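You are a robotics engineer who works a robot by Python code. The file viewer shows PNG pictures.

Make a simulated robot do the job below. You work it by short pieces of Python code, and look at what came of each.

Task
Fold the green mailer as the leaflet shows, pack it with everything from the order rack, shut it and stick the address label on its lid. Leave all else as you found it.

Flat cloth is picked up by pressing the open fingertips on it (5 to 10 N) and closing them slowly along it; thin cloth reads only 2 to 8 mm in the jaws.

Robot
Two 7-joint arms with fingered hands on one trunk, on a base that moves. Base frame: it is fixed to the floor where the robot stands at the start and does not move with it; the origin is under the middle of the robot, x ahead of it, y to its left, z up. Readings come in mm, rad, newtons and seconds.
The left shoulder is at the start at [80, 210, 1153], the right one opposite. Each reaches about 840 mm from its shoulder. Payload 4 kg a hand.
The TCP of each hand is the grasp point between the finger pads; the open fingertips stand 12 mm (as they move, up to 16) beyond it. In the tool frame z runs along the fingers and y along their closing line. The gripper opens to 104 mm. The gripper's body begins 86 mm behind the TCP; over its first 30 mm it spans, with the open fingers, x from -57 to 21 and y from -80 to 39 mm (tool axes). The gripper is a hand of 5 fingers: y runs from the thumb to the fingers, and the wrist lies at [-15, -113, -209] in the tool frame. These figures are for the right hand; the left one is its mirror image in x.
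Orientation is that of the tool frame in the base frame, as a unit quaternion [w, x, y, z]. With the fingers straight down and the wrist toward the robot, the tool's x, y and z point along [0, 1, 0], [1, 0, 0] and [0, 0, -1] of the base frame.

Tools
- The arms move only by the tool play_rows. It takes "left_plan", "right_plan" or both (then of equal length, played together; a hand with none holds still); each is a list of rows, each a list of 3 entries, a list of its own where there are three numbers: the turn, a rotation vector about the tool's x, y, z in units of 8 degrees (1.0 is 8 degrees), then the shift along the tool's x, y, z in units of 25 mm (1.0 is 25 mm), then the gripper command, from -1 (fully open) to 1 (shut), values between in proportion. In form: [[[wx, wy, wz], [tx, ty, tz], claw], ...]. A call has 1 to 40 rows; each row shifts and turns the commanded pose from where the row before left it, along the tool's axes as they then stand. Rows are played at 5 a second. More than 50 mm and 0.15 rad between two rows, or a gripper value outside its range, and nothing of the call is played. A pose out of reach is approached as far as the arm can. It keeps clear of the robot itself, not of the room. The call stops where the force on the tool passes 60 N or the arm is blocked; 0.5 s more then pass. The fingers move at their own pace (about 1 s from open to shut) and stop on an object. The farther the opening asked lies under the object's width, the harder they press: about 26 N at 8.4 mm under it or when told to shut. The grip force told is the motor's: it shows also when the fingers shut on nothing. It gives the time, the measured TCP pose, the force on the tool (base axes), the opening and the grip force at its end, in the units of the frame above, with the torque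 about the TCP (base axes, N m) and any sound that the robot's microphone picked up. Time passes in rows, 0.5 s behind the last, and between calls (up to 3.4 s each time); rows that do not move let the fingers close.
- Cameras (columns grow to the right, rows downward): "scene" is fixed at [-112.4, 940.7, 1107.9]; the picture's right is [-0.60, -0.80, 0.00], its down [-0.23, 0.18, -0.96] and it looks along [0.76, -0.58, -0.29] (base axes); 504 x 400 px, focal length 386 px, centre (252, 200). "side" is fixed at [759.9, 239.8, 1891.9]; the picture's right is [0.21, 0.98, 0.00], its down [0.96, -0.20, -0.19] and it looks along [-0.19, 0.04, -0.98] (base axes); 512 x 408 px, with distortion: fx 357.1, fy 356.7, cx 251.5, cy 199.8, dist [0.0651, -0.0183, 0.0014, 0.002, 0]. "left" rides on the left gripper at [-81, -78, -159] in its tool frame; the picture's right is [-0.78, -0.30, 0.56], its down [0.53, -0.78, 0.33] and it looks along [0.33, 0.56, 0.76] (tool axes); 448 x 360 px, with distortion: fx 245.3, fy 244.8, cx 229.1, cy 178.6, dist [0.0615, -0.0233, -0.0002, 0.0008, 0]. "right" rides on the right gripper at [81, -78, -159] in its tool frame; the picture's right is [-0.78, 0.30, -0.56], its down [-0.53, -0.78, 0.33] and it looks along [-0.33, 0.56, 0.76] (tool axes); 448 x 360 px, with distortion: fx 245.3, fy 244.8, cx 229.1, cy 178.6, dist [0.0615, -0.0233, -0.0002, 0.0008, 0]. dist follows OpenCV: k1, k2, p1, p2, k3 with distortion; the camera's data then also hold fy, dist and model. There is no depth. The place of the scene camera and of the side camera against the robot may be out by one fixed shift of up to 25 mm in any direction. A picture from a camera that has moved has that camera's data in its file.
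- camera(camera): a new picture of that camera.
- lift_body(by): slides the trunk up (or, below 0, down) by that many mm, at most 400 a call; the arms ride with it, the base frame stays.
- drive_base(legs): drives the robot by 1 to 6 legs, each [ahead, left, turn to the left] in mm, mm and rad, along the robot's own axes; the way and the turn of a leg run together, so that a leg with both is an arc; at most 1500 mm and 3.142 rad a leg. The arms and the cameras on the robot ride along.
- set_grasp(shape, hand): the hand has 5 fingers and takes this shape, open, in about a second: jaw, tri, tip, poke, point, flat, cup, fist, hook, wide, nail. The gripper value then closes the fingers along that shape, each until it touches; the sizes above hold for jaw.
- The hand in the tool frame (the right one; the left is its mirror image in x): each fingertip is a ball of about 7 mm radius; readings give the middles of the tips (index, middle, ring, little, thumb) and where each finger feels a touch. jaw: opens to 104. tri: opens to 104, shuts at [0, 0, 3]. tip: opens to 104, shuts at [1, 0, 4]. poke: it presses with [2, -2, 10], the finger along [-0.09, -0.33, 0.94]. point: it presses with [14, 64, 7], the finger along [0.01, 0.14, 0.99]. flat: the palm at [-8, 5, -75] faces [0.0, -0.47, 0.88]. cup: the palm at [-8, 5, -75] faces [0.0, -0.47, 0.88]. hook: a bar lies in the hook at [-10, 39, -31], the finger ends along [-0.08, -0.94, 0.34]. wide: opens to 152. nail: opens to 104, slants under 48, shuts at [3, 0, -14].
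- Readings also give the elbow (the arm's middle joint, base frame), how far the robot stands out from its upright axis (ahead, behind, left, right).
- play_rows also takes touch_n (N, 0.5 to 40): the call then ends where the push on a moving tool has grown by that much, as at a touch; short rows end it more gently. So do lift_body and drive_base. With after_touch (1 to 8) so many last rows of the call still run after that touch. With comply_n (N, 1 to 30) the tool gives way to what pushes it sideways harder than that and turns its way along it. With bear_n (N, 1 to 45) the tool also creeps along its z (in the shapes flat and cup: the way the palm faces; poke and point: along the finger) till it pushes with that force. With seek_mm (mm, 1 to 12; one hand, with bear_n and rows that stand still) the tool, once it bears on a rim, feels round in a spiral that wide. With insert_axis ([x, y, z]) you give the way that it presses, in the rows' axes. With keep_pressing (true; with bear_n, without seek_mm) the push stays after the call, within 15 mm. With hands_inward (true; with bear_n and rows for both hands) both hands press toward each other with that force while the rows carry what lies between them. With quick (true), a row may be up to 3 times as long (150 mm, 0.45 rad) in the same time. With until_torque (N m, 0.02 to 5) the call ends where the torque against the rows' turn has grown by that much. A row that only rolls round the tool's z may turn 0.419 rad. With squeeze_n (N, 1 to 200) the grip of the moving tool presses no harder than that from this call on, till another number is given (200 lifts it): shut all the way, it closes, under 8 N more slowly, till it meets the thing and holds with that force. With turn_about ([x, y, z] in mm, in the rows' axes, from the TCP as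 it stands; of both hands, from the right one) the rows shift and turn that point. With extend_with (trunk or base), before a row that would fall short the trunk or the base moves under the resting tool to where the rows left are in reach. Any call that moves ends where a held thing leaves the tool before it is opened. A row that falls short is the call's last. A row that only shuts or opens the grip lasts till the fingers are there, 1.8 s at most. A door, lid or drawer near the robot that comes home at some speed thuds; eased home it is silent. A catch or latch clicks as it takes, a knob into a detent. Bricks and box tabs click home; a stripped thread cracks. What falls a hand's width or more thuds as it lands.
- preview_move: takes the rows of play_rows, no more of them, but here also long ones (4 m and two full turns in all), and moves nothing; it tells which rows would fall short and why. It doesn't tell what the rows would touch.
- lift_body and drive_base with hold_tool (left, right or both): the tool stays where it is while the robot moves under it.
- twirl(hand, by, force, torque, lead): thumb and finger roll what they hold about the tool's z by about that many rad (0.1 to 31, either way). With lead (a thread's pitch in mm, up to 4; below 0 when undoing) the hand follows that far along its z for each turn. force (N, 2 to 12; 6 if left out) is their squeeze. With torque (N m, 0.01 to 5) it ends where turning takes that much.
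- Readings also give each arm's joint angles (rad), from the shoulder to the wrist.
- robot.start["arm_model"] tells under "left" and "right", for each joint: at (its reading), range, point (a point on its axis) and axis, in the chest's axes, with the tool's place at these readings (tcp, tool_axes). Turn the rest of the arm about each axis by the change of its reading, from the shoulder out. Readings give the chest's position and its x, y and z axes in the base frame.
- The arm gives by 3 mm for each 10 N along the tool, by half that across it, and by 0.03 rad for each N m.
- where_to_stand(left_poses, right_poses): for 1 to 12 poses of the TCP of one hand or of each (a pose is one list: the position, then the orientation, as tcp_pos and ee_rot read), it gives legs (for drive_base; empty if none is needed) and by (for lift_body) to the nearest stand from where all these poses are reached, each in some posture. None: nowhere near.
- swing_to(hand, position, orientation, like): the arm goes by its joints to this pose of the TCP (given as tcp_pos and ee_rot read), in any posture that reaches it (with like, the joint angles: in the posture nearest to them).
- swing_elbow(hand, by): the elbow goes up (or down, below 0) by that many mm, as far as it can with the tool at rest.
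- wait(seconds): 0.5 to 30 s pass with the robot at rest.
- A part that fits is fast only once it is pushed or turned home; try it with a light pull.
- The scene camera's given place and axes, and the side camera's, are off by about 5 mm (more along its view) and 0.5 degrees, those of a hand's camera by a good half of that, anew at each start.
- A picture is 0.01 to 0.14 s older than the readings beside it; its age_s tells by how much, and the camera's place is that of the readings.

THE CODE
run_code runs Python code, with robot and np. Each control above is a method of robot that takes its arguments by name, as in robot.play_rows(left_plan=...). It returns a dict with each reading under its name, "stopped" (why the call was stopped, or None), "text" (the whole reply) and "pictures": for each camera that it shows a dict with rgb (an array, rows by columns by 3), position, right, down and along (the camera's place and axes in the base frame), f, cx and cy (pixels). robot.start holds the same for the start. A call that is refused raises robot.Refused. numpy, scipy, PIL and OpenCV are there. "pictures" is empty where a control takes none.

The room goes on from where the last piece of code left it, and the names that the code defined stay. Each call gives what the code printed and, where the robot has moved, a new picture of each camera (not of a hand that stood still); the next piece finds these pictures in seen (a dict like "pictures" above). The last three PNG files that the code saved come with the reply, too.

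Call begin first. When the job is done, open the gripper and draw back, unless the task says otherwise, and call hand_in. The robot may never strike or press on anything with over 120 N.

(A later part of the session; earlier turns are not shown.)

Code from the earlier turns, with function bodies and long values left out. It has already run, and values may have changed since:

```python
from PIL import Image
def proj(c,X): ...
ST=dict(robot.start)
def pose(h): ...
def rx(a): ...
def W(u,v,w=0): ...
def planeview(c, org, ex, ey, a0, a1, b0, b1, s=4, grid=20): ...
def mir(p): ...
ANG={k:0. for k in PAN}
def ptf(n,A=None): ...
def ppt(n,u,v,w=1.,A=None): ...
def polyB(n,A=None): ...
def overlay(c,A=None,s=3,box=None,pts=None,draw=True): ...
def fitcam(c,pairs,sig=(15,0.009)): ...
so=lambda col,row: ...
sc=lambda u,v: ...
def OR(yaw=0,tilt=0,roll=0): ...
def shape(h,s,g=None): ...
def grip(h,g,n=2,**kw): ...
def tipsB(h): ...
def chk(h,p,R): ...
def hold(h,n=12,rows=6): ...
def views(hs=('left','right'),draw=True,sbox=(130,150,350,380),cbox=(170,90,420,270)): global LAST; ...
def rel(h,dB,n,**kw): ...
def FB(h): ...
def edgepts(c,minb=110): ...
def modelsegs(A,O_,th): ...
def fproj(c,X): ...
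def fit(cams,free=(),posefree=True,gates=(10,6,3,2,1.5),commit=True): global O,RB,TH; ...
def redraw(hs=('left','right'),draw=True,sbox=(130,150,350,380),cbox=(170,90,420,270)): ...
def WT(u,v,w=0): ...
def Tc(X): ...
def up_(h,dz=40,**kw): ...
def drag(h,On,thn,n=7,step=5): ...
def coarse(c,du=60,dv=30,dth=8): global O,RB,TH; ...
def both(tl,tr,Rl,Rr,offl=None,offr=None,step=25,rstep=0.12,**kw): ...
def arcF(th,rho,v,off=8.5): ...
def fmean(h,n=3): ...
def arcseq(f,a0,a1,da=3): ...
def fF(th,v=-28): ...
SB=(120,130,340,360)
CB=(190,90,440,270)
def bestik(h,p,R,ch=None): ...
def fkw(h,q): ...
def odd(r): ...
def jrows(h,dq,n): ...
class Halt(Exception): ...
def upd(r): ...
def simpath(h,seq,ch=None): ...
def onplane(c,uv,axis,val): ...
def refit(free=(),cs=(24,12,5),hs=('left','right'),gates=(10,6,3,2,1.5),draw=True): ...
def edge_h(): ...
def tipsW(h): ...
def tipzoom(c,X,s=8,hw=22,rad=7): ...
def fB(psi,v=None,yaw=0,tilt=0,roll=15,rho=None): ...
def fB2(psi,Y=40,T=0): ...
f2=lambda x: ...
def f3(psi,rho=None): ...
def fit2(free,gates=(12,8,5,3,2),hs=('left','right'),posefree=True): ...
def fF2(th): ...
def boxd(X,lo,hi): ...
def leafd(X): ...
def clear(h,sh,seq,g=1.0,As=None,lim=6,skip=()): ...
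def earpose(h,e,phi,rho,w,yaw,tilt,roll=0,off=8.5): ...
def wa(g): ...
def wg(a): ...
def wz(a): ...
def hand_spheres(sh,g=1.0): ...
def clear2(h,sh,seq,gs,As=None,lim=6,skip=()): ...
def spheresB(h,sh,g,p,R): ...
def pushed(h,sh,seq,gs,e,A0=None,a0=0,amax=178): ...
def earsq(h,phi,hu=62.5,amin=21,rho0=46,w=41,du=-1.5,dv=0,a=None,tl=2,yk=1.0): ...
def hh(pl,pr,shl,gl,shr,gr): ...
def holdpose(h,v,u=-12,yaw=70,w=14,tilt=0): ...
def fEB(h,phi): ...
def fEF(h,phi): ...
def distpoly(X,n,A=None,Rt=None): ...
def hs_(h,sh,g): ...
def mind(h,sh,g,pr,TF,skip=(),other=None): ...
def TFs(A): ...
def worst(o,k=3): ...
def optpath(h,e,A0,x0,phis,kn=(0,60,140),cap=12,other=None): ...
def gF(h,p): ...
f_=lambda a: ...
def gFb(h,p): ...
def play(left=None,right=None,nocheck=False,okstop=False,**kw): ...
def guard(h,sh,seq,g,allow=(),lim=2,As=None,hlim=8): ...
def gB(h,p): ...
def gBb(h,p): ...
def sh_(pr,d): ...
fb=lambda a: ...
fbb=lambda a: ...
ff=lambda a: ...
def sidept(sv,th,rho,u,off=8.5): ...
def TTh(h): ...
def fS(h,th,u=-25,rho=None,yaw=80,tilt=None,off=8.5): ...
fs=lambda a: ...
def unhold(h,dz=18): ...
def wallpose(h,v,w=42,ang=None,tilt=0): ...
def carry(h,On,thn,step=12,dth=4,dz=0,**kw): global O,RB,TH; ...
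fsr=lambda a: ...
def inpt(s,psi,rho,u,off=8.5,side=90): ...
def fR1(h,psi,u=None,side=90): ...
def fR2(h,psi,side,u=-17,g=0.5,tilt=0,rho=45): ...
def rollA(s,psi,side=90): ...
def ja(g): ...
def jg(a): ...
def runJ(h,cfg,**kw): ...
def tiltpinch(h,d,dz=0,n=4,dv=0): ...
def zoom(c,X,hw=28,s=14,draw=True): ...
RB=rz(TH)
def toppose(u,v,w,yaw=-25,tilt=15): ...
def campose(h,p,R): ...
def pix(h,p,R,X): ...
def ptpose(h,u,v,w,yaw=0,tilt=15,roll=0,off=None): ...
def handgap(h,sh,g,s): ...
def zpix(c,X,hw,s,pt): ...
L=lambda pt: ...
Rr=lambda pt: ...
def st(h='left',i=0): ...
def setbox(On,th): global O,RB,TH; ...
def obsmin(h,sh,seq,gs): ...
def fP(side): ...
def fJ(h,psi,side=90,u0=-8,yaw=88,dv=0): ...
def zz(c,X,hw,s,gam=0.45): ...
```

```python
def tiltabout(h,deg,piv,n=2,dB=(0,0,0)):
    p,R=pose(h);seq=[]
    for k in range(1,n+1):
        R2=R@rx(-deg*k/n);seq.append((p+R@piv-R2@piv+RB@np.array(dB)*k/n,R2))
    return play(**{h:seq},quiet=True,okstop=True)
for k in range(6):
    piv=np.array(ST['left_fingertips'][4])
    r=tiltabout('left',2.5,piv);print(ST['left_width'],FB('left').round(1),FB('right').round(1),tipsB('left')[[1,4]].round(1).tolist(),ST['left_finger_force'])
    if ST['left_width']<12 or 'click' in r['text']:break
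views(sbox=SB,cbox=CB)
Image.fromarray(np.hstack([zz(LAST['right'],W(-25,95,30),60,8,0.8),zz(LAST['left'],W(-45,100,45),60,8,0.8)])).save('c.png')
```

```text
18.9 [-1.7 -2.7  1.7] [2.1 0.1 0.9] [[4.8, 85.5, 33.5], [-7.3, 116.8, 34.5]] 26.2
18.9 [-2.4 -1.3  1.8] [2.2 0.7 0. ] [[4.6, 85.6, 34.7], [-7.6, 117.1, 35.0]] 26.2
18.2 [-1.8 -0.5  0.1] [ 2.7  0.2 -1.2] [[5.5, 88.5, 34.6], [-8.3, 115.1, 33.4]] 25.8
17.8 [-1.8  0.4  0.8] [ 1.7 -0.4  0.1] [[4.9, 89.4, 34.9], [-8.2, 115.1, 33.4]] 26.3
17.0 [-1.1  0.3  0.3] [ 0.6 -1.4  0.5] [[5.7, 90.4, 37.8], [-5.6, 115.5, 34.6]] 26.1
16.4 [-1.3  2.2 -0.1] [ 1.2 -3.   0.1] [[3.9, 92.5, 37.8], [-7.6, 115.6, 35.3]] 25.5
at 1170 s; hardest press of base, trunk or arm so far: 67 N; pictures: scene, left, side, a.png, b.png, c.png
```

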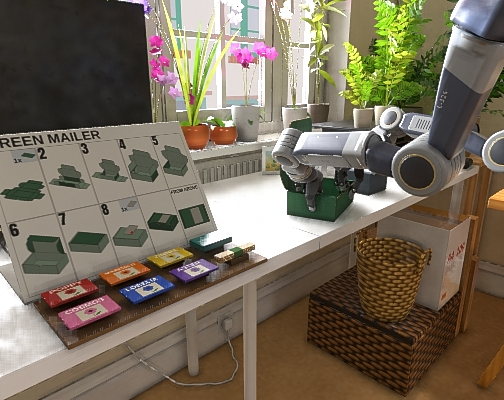

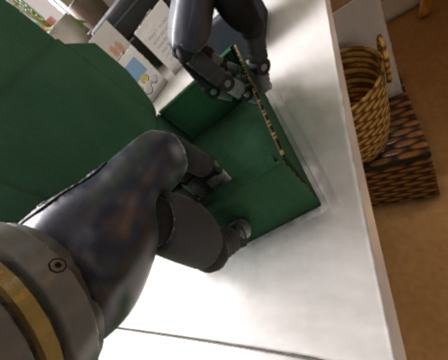

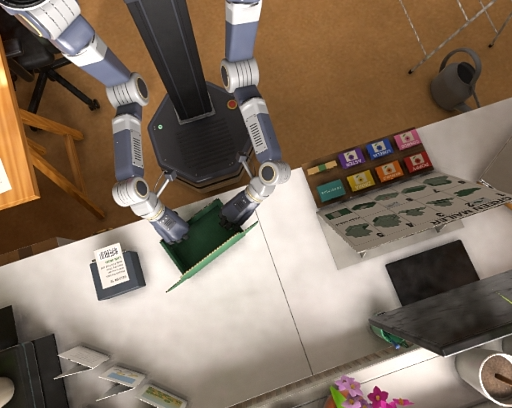

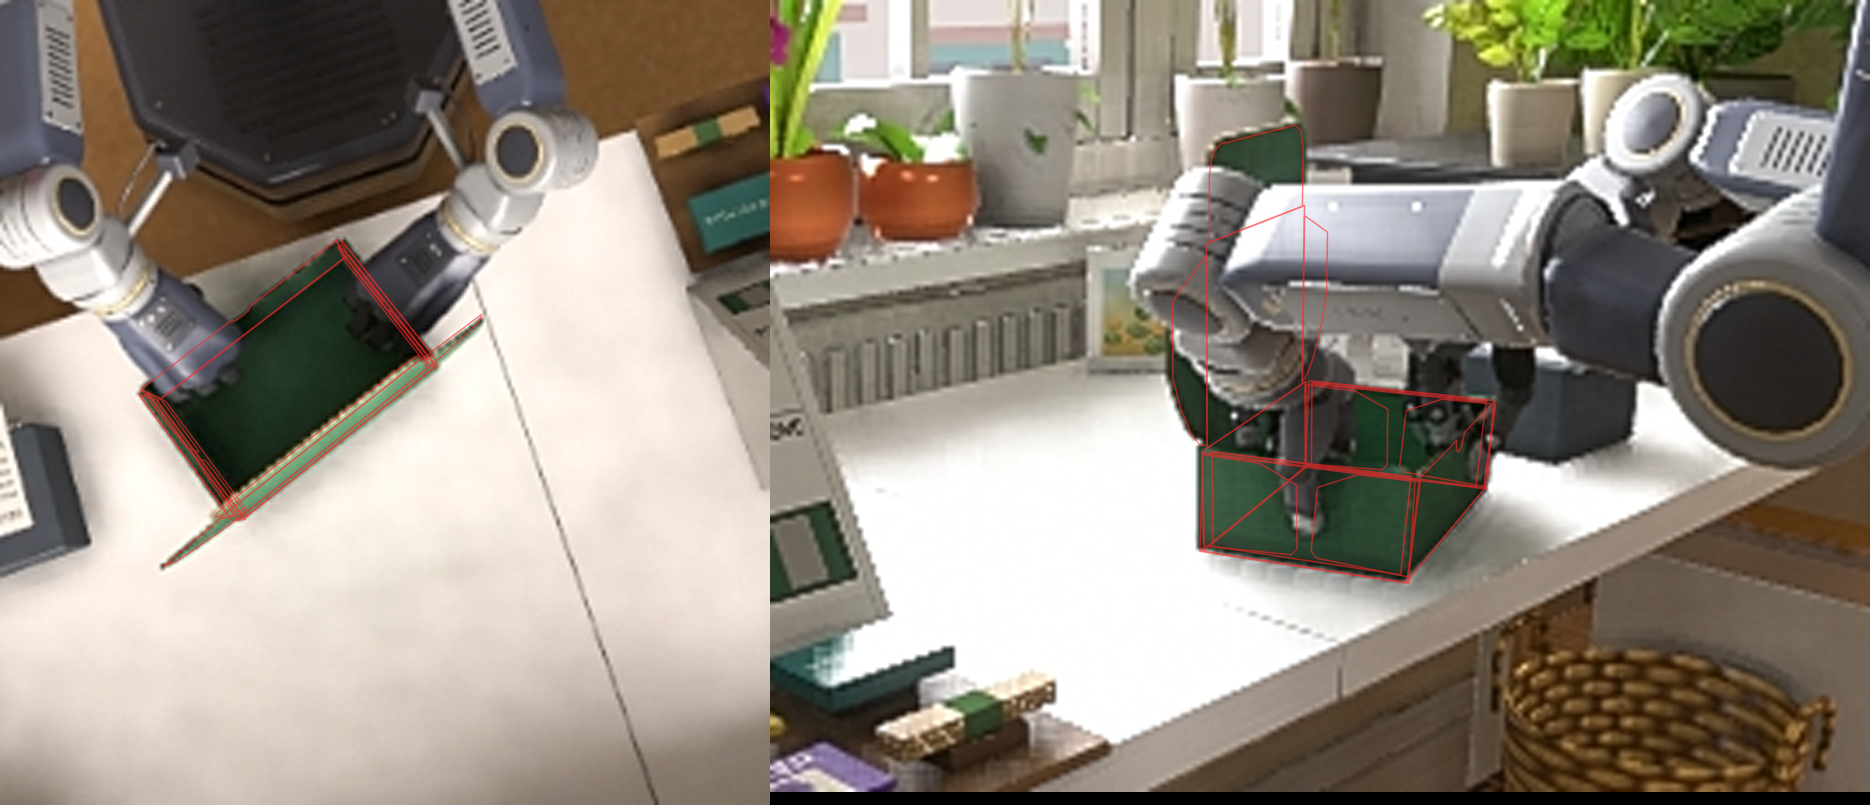

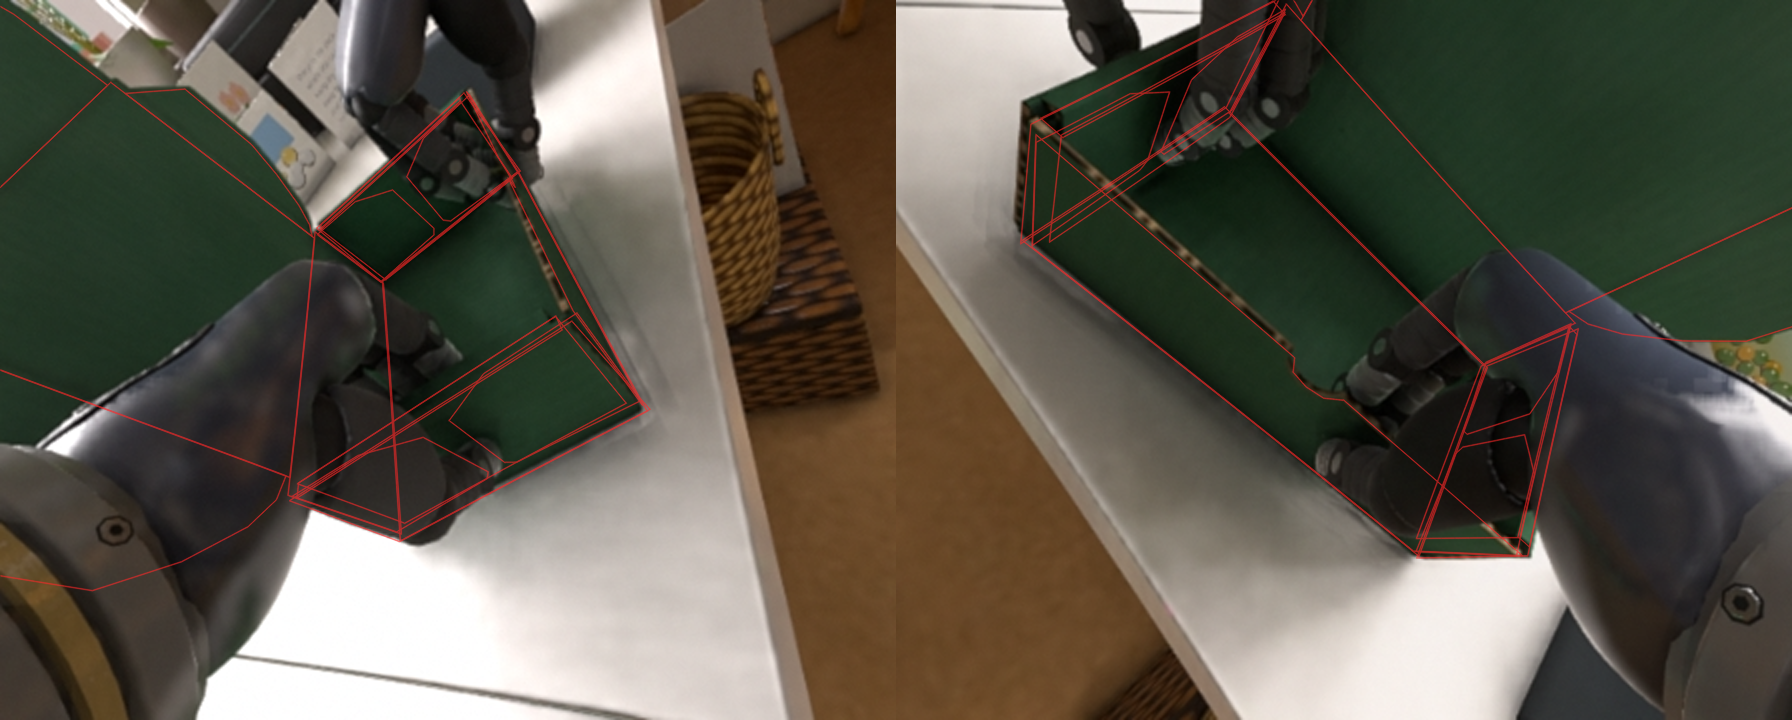

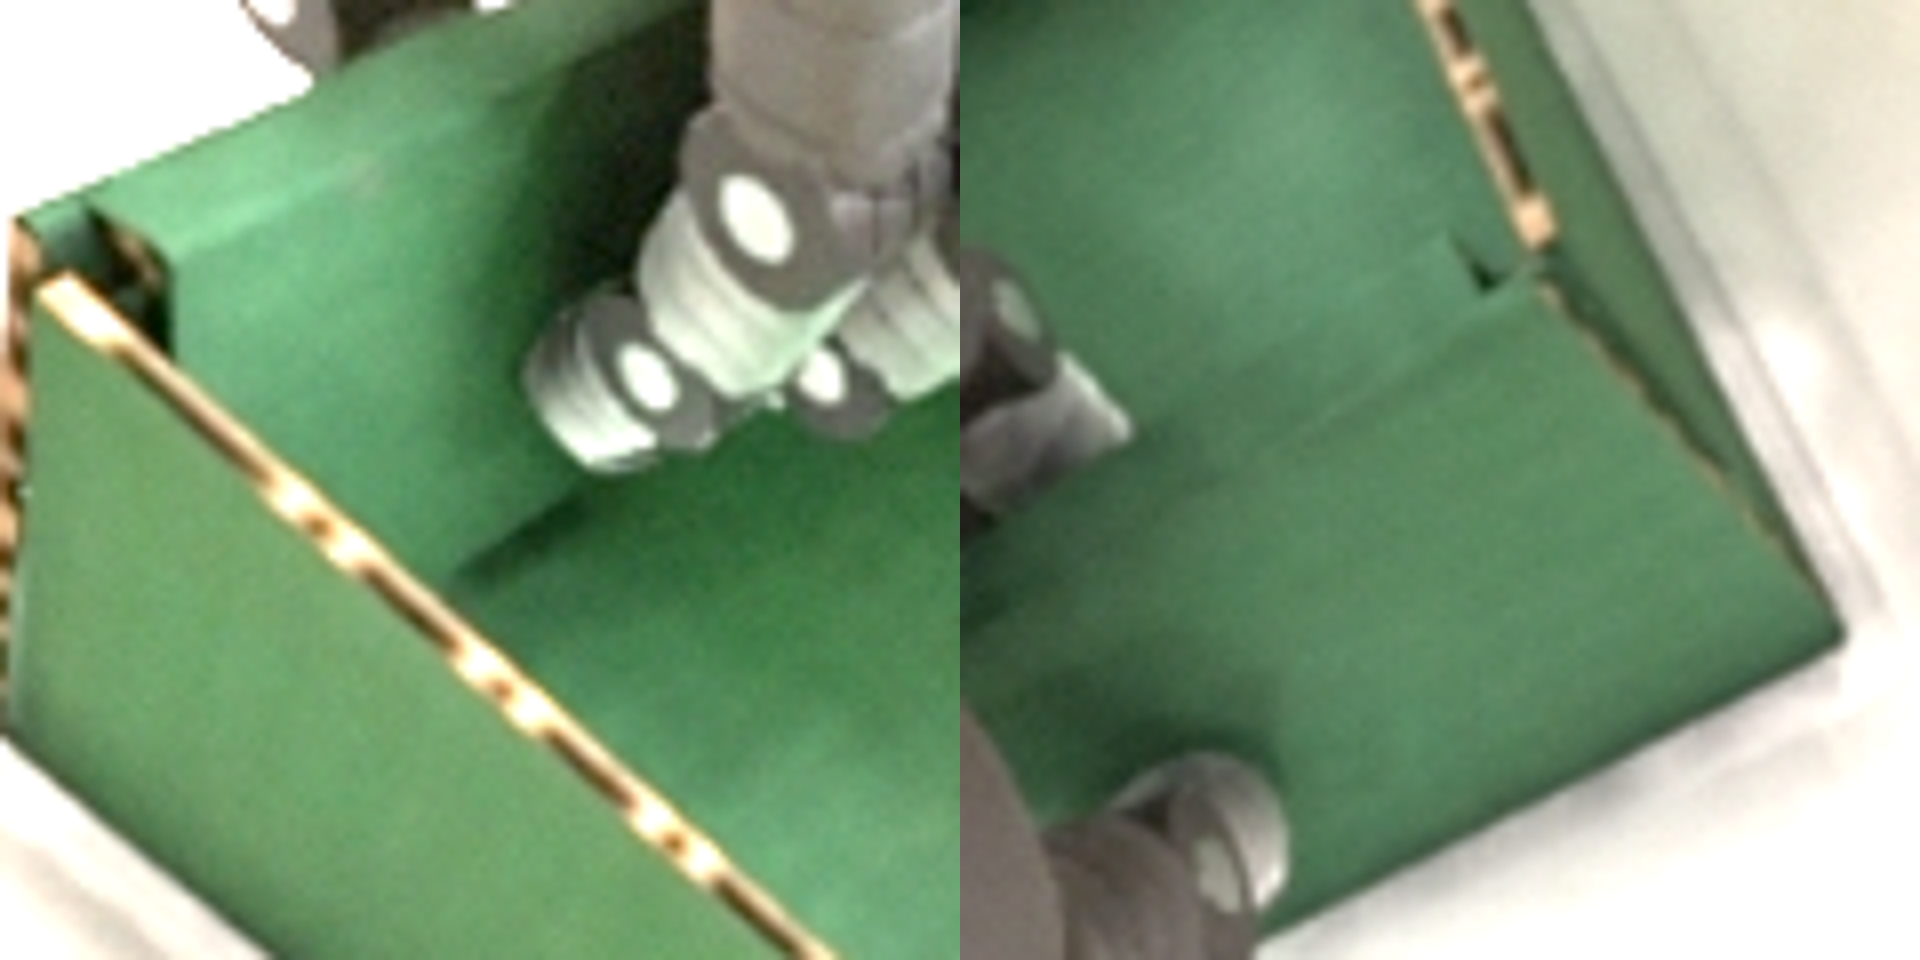

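```python
for k in range(4):
    piv=np.array(ST['left_fingertips'][4])
    r=tiltabout('left',2,piv,dB=(0,0.4,0));print(ST['left_width'],FB('left').round(1),FB('right').round(1),tipsB('left')[[1,4]].round(1).tolist(),ST['left_finger_force'])
    if 'click' in r['text']:break
views(sbox=SB,cbox=CB)
Image.fromarray(np.hstack([zz(LAST['right'],W(-25,95,30),60,8,0.8),zz(LAST['left'],W(-45,100,45),60,8,0.8)])).save('c.png')
```

```text
13.5 [-1.4  2.7 -0.3] [ 1.5 -2.3 -0.3] [[3.2, 95.2, 38.1], [-7.9, 114.9, 34.9]] 26.2
13.7 [-2.4  2.   0.1] [ 2.1 -2.1  0.2] [[3.7, 95.1, 37.9], [-7.4, 114.7, 34.2]] 26.2
13.6 [-1.7  3.1 -0.6] [ 1.7 -2.1  1.6] [[2.8, 95.7, 38.0], [-8.1, 115.3, 33.6]] 25.8
12.3 [-2.5  1.3  0.8] [ 1.9 -1.8  1.4] [[3.6, 96.2, 38.1], [-8.0, 115.7, 33.1]] 25.9
at 1173 s; hardest press of base, trunk or arm so far: 67 N; pictures: scene, left, side, a.png, b.png, c.png
```

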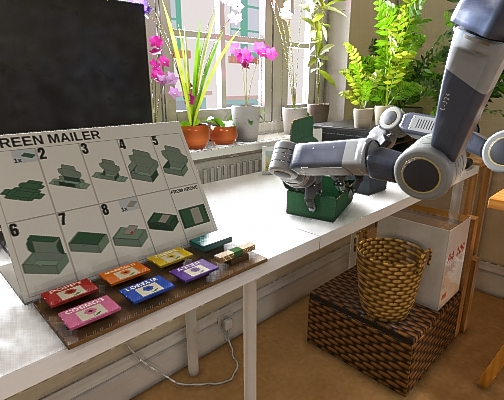

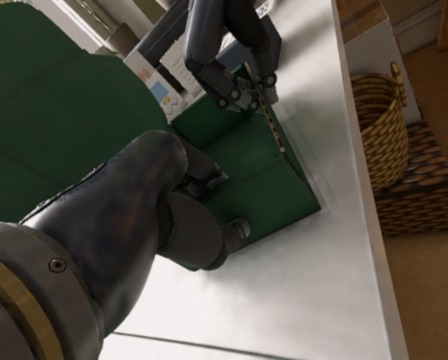

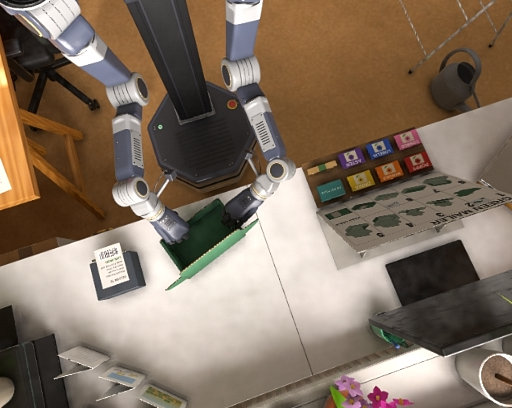

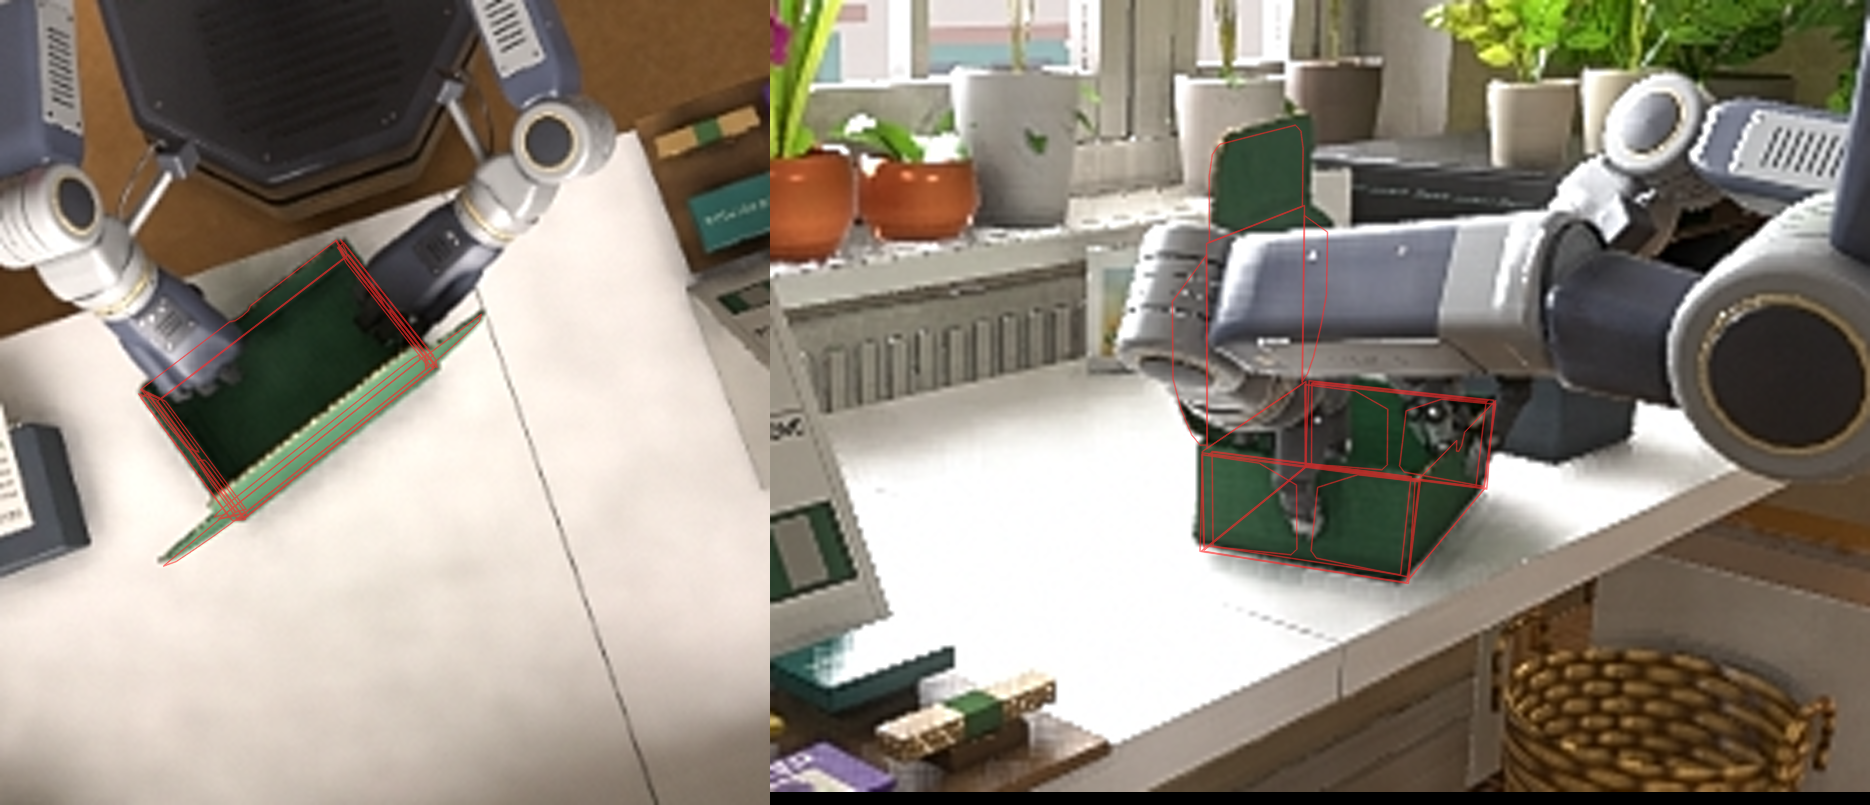

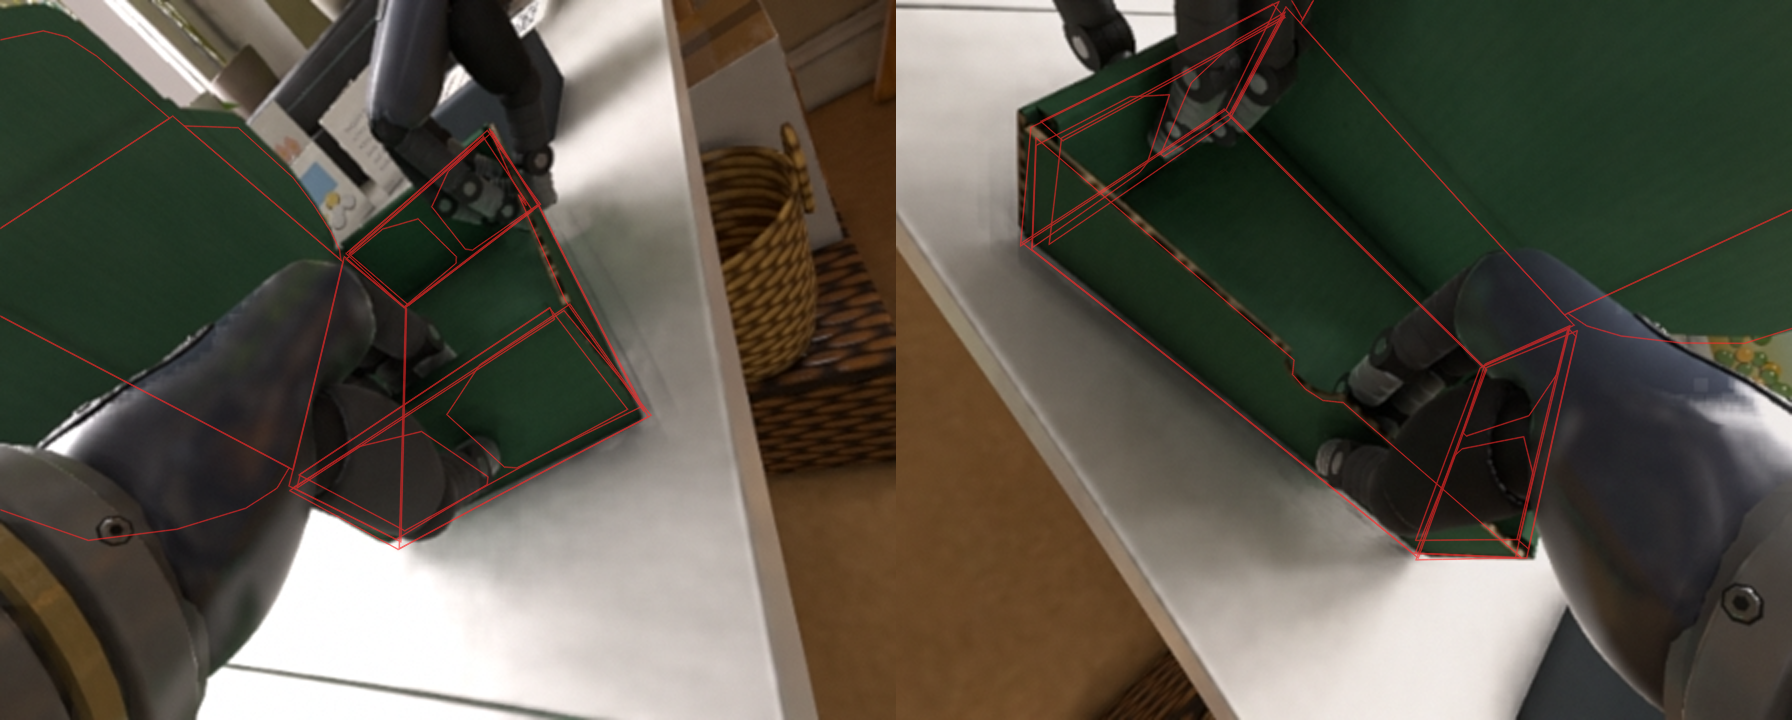

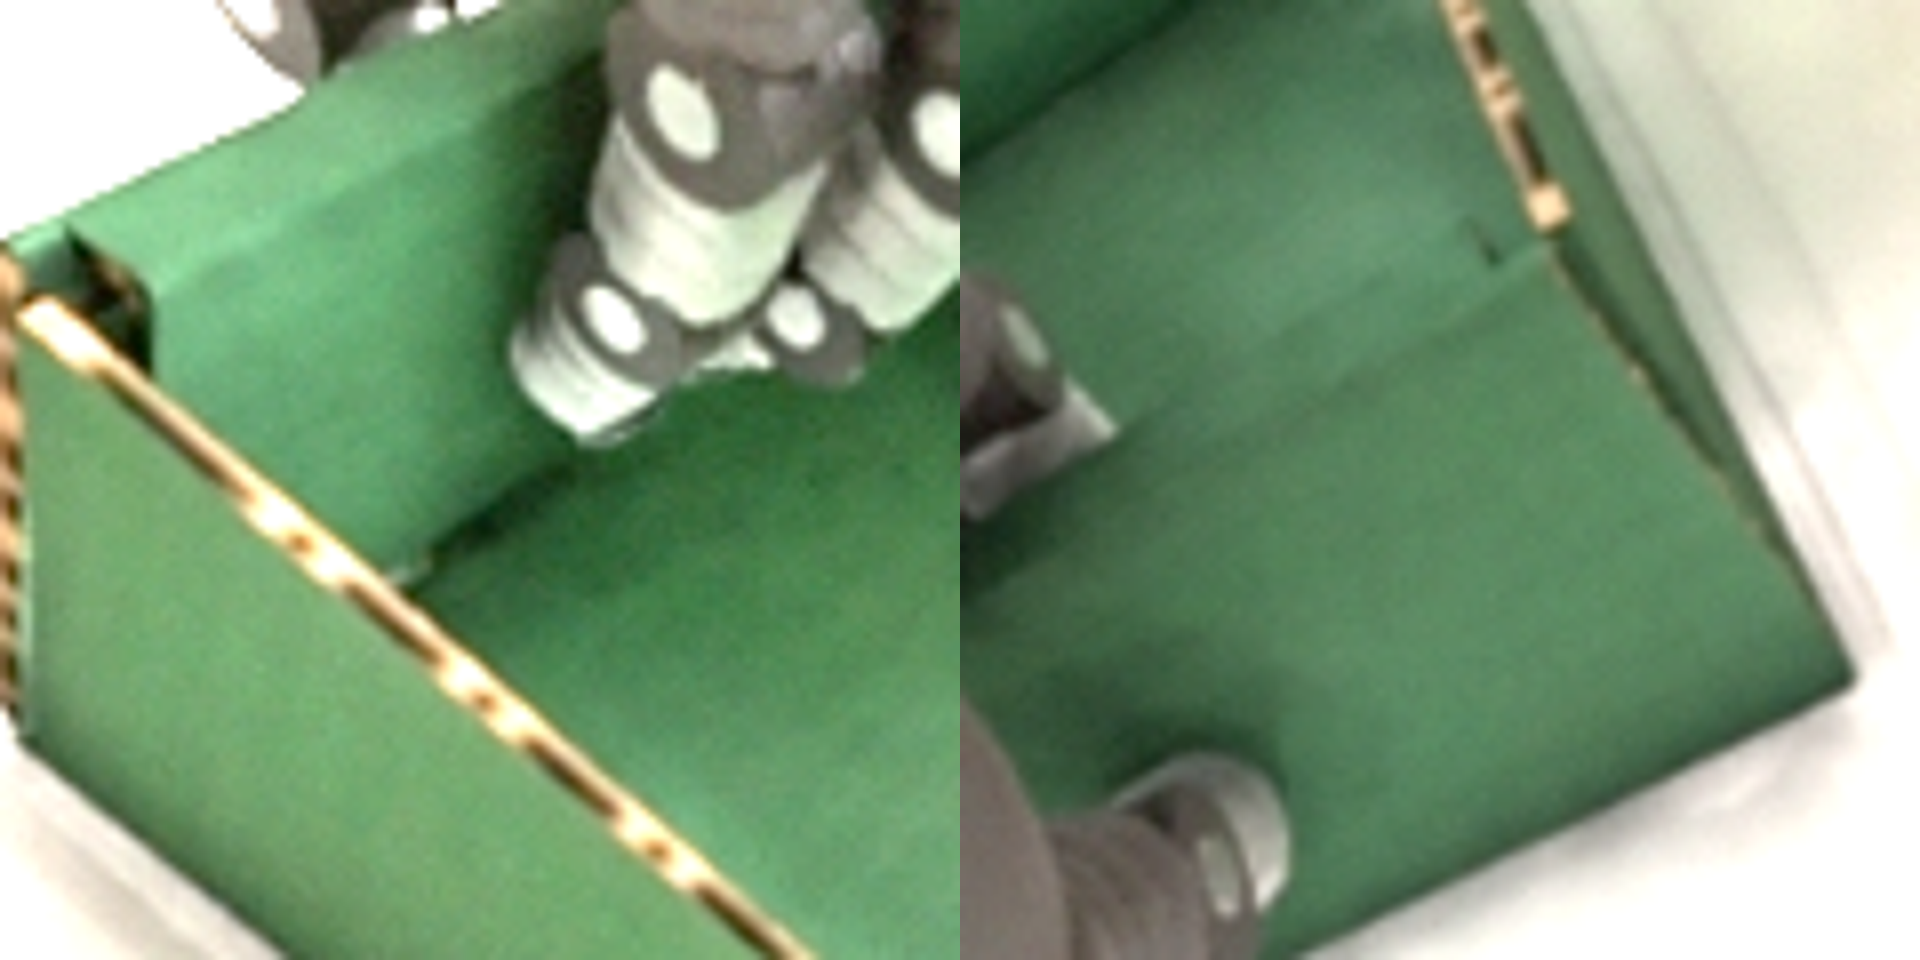

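```python
for k in range(9):
    piv=np.array(ST['left_fingertips'][4])
    r=tiltabout('left',-2.7,piv,dB=(0.2,0.2,-0.4));print(ST['left_width'],FB('left').round(1),FB('right').round(1),tipsB('left')[[1,4]].round(1).tolist(),ST['left_finger_force'])
    if 'click' in r['text']:break
views(sbox=SB,cbox=CB)
Image.fromarray(np.hstack([zz(LAST['right'],W(-25,95,30),60,8,0.8),zz(LAST['left'],W(-45,100,45),60,8,0.8)])).save('c.png')
```

```text
11.8 [-2.1  1.  -0.5] [ 2.3 -1.7  0.5] [[4.6, 96.7, 36.9], [-7.1, 116.4, 32.8]] 25.5
11.7 [-2.8  0.7 -0.2] [ 1.2 -0.8 -0.2] [[5.0, 96.6, 35.9], [-6.8, 116.3, 32.7]] 26.0
11.8 [-1.6  1.5 -1. ] [ 1.5 -0.6 -0.3] [[4.8, 95.0, 35.2], [-7.0, 114.9, 32.8]] 26.5
11.8 [-1.4  1.   0.9] [ 2.4 -0.5  0.8] [[3.4, 94.0, 34.4], [-6.8, 114.7, 33.0]] 25.6
11.7 [-3.2 -0.8  2.6] [ 1.8 -1.1 -0.5] [[3.7, 94.3, 34.2], [-6.8, 115.0, 33.3]] 26.2
11.8 [-2.6 -0.8  3.4] [1.8 0.4 0.3] [[4.0, 94.4, 33.2], [-6.5, 115.1, 33.2]] 25.8
10.1 [-3.4 -0.2  3.8] [2.5 0.8 0.1] [[4.0, 95.1, 33.3], [-5.8, 114.7, 32.9]] 26.2
9.6 [-4.  -0.9  7.3] [2.1 0.3 0.2] [[4.1, 95.2, 32.7], [-6.3, 115.3, 32.2]] 25.8
9.5 [-5.1 -0.   7.3] [ 3.6  0.8 -0.4] [[5.1, 95.5, 33.2], [-5.2, 115.7, 33.5]] 25.9
at 1180 s; hardest press of base, trunk or arm so far: 67 N; pictures: scene, left, side, a.png, b.png, c.png
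```

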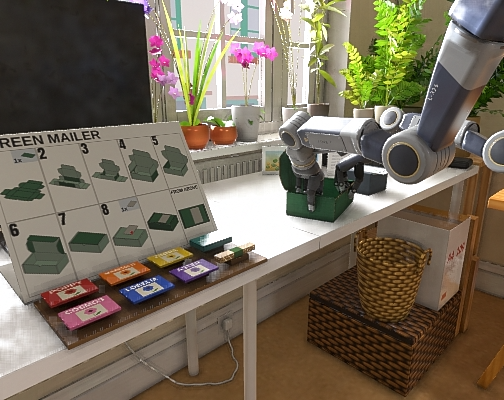

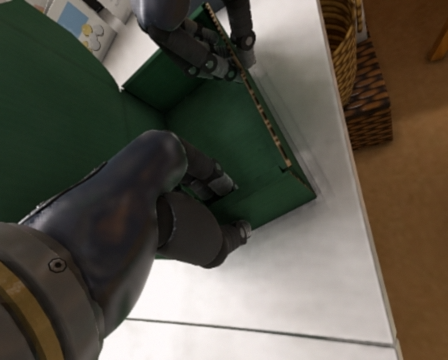

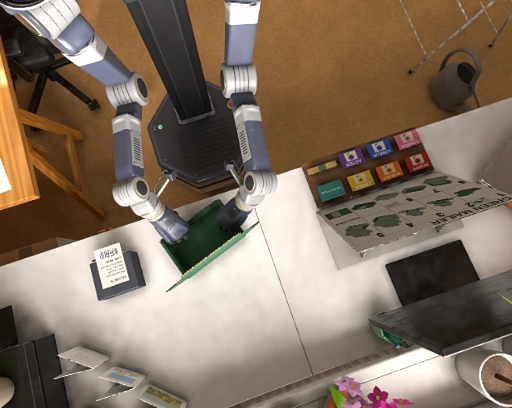

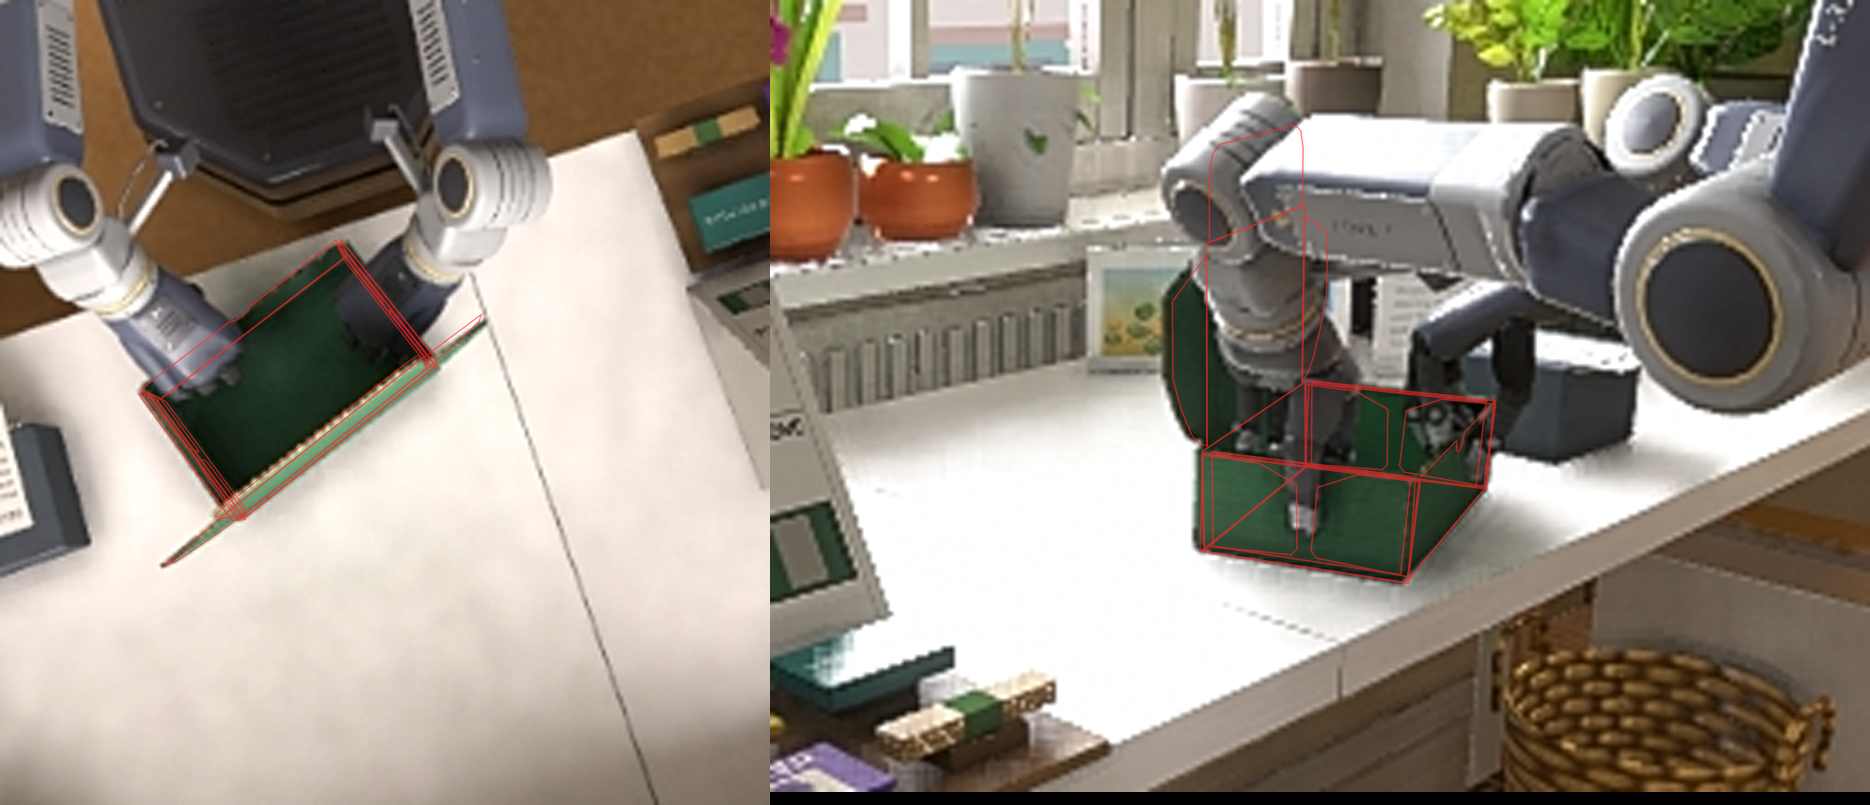

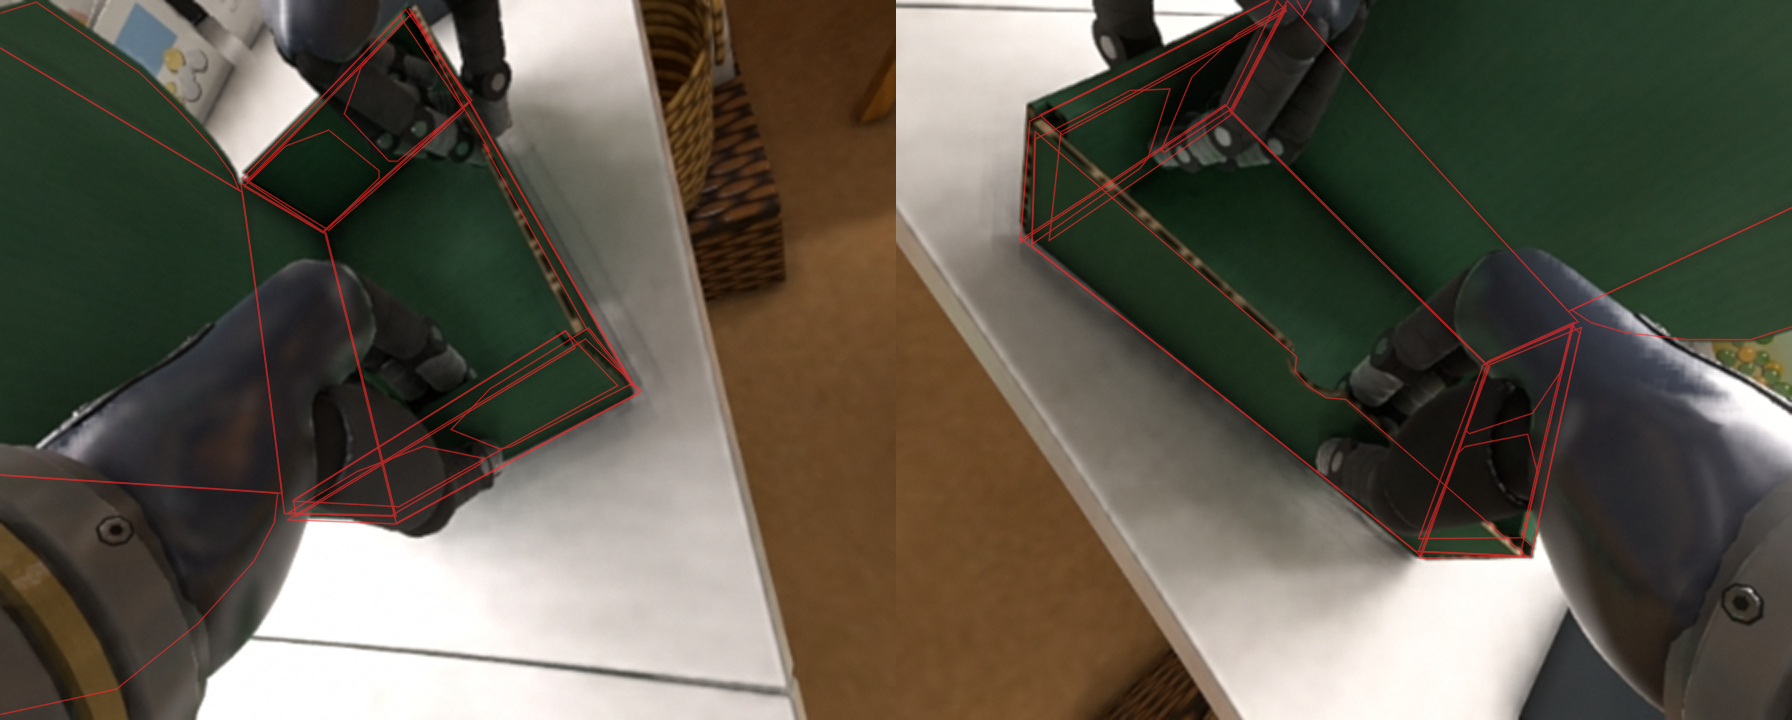

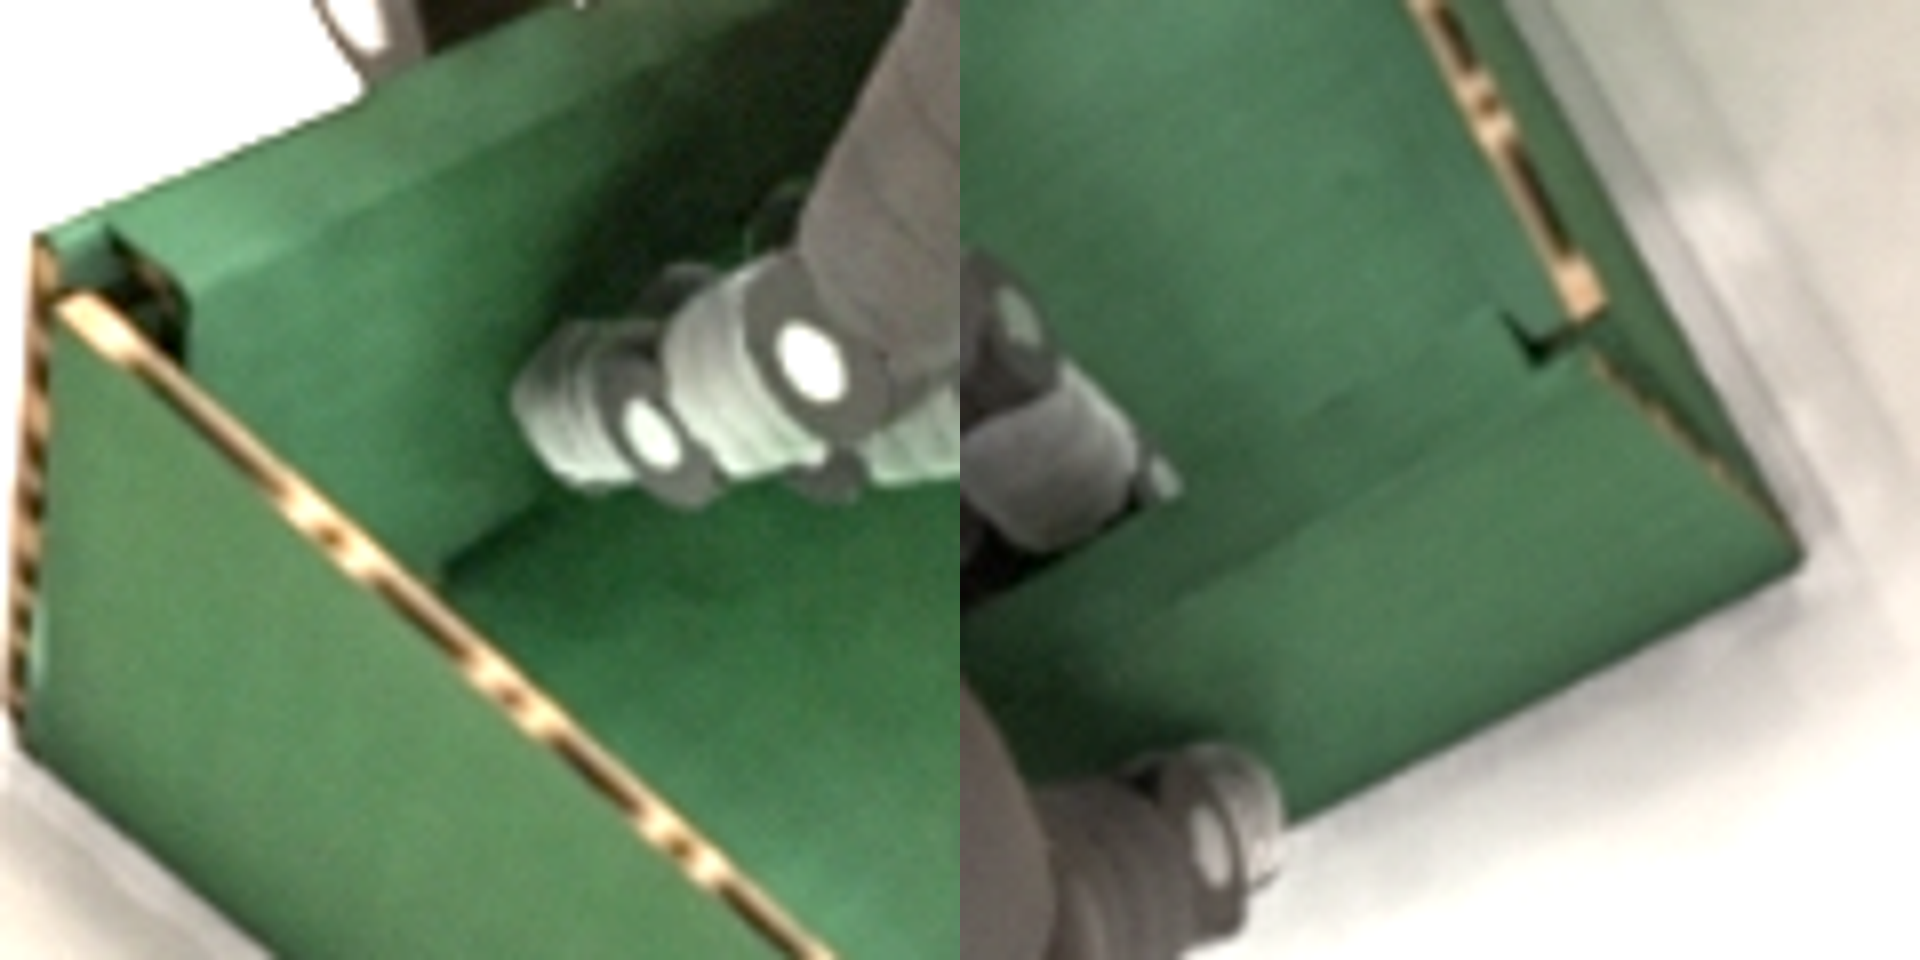

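```python
for k in range(5):
    piv=np.array(ST['left_fingertips'][4])
    r=tiltabout('left',-2.7,piv,dB=(-0.6,0.0,-1.0));print(ST['left_width'],FB('left').round(1),FB('right').round(1),tipsB('left')[[1,4]].round(1).tolist(),ST['left_finger_force'])
    if 'click' in r['text']:break
views(sbox=SB,cbox=CB)
Image.fromarray(np.hstack([zz(LAST['right'],W(-25,95,30),60,8,0.8),zz(LAST['left'],W(-45,100,45),60,8,0.8)])).save('c.png')
```

```text
SOUND ['heard: click, click']
9.5 [-3.8 -0.3 10.5] [2.  1.6 0.3] [[5.2, 95.4, 32.4], [-5.1, 115.5, 33.8]] 25.9
at 1181 s; hardest press of base, trunk or arm so far: 67 N; pictures: scene, side, a.png, b.png, c.png
```

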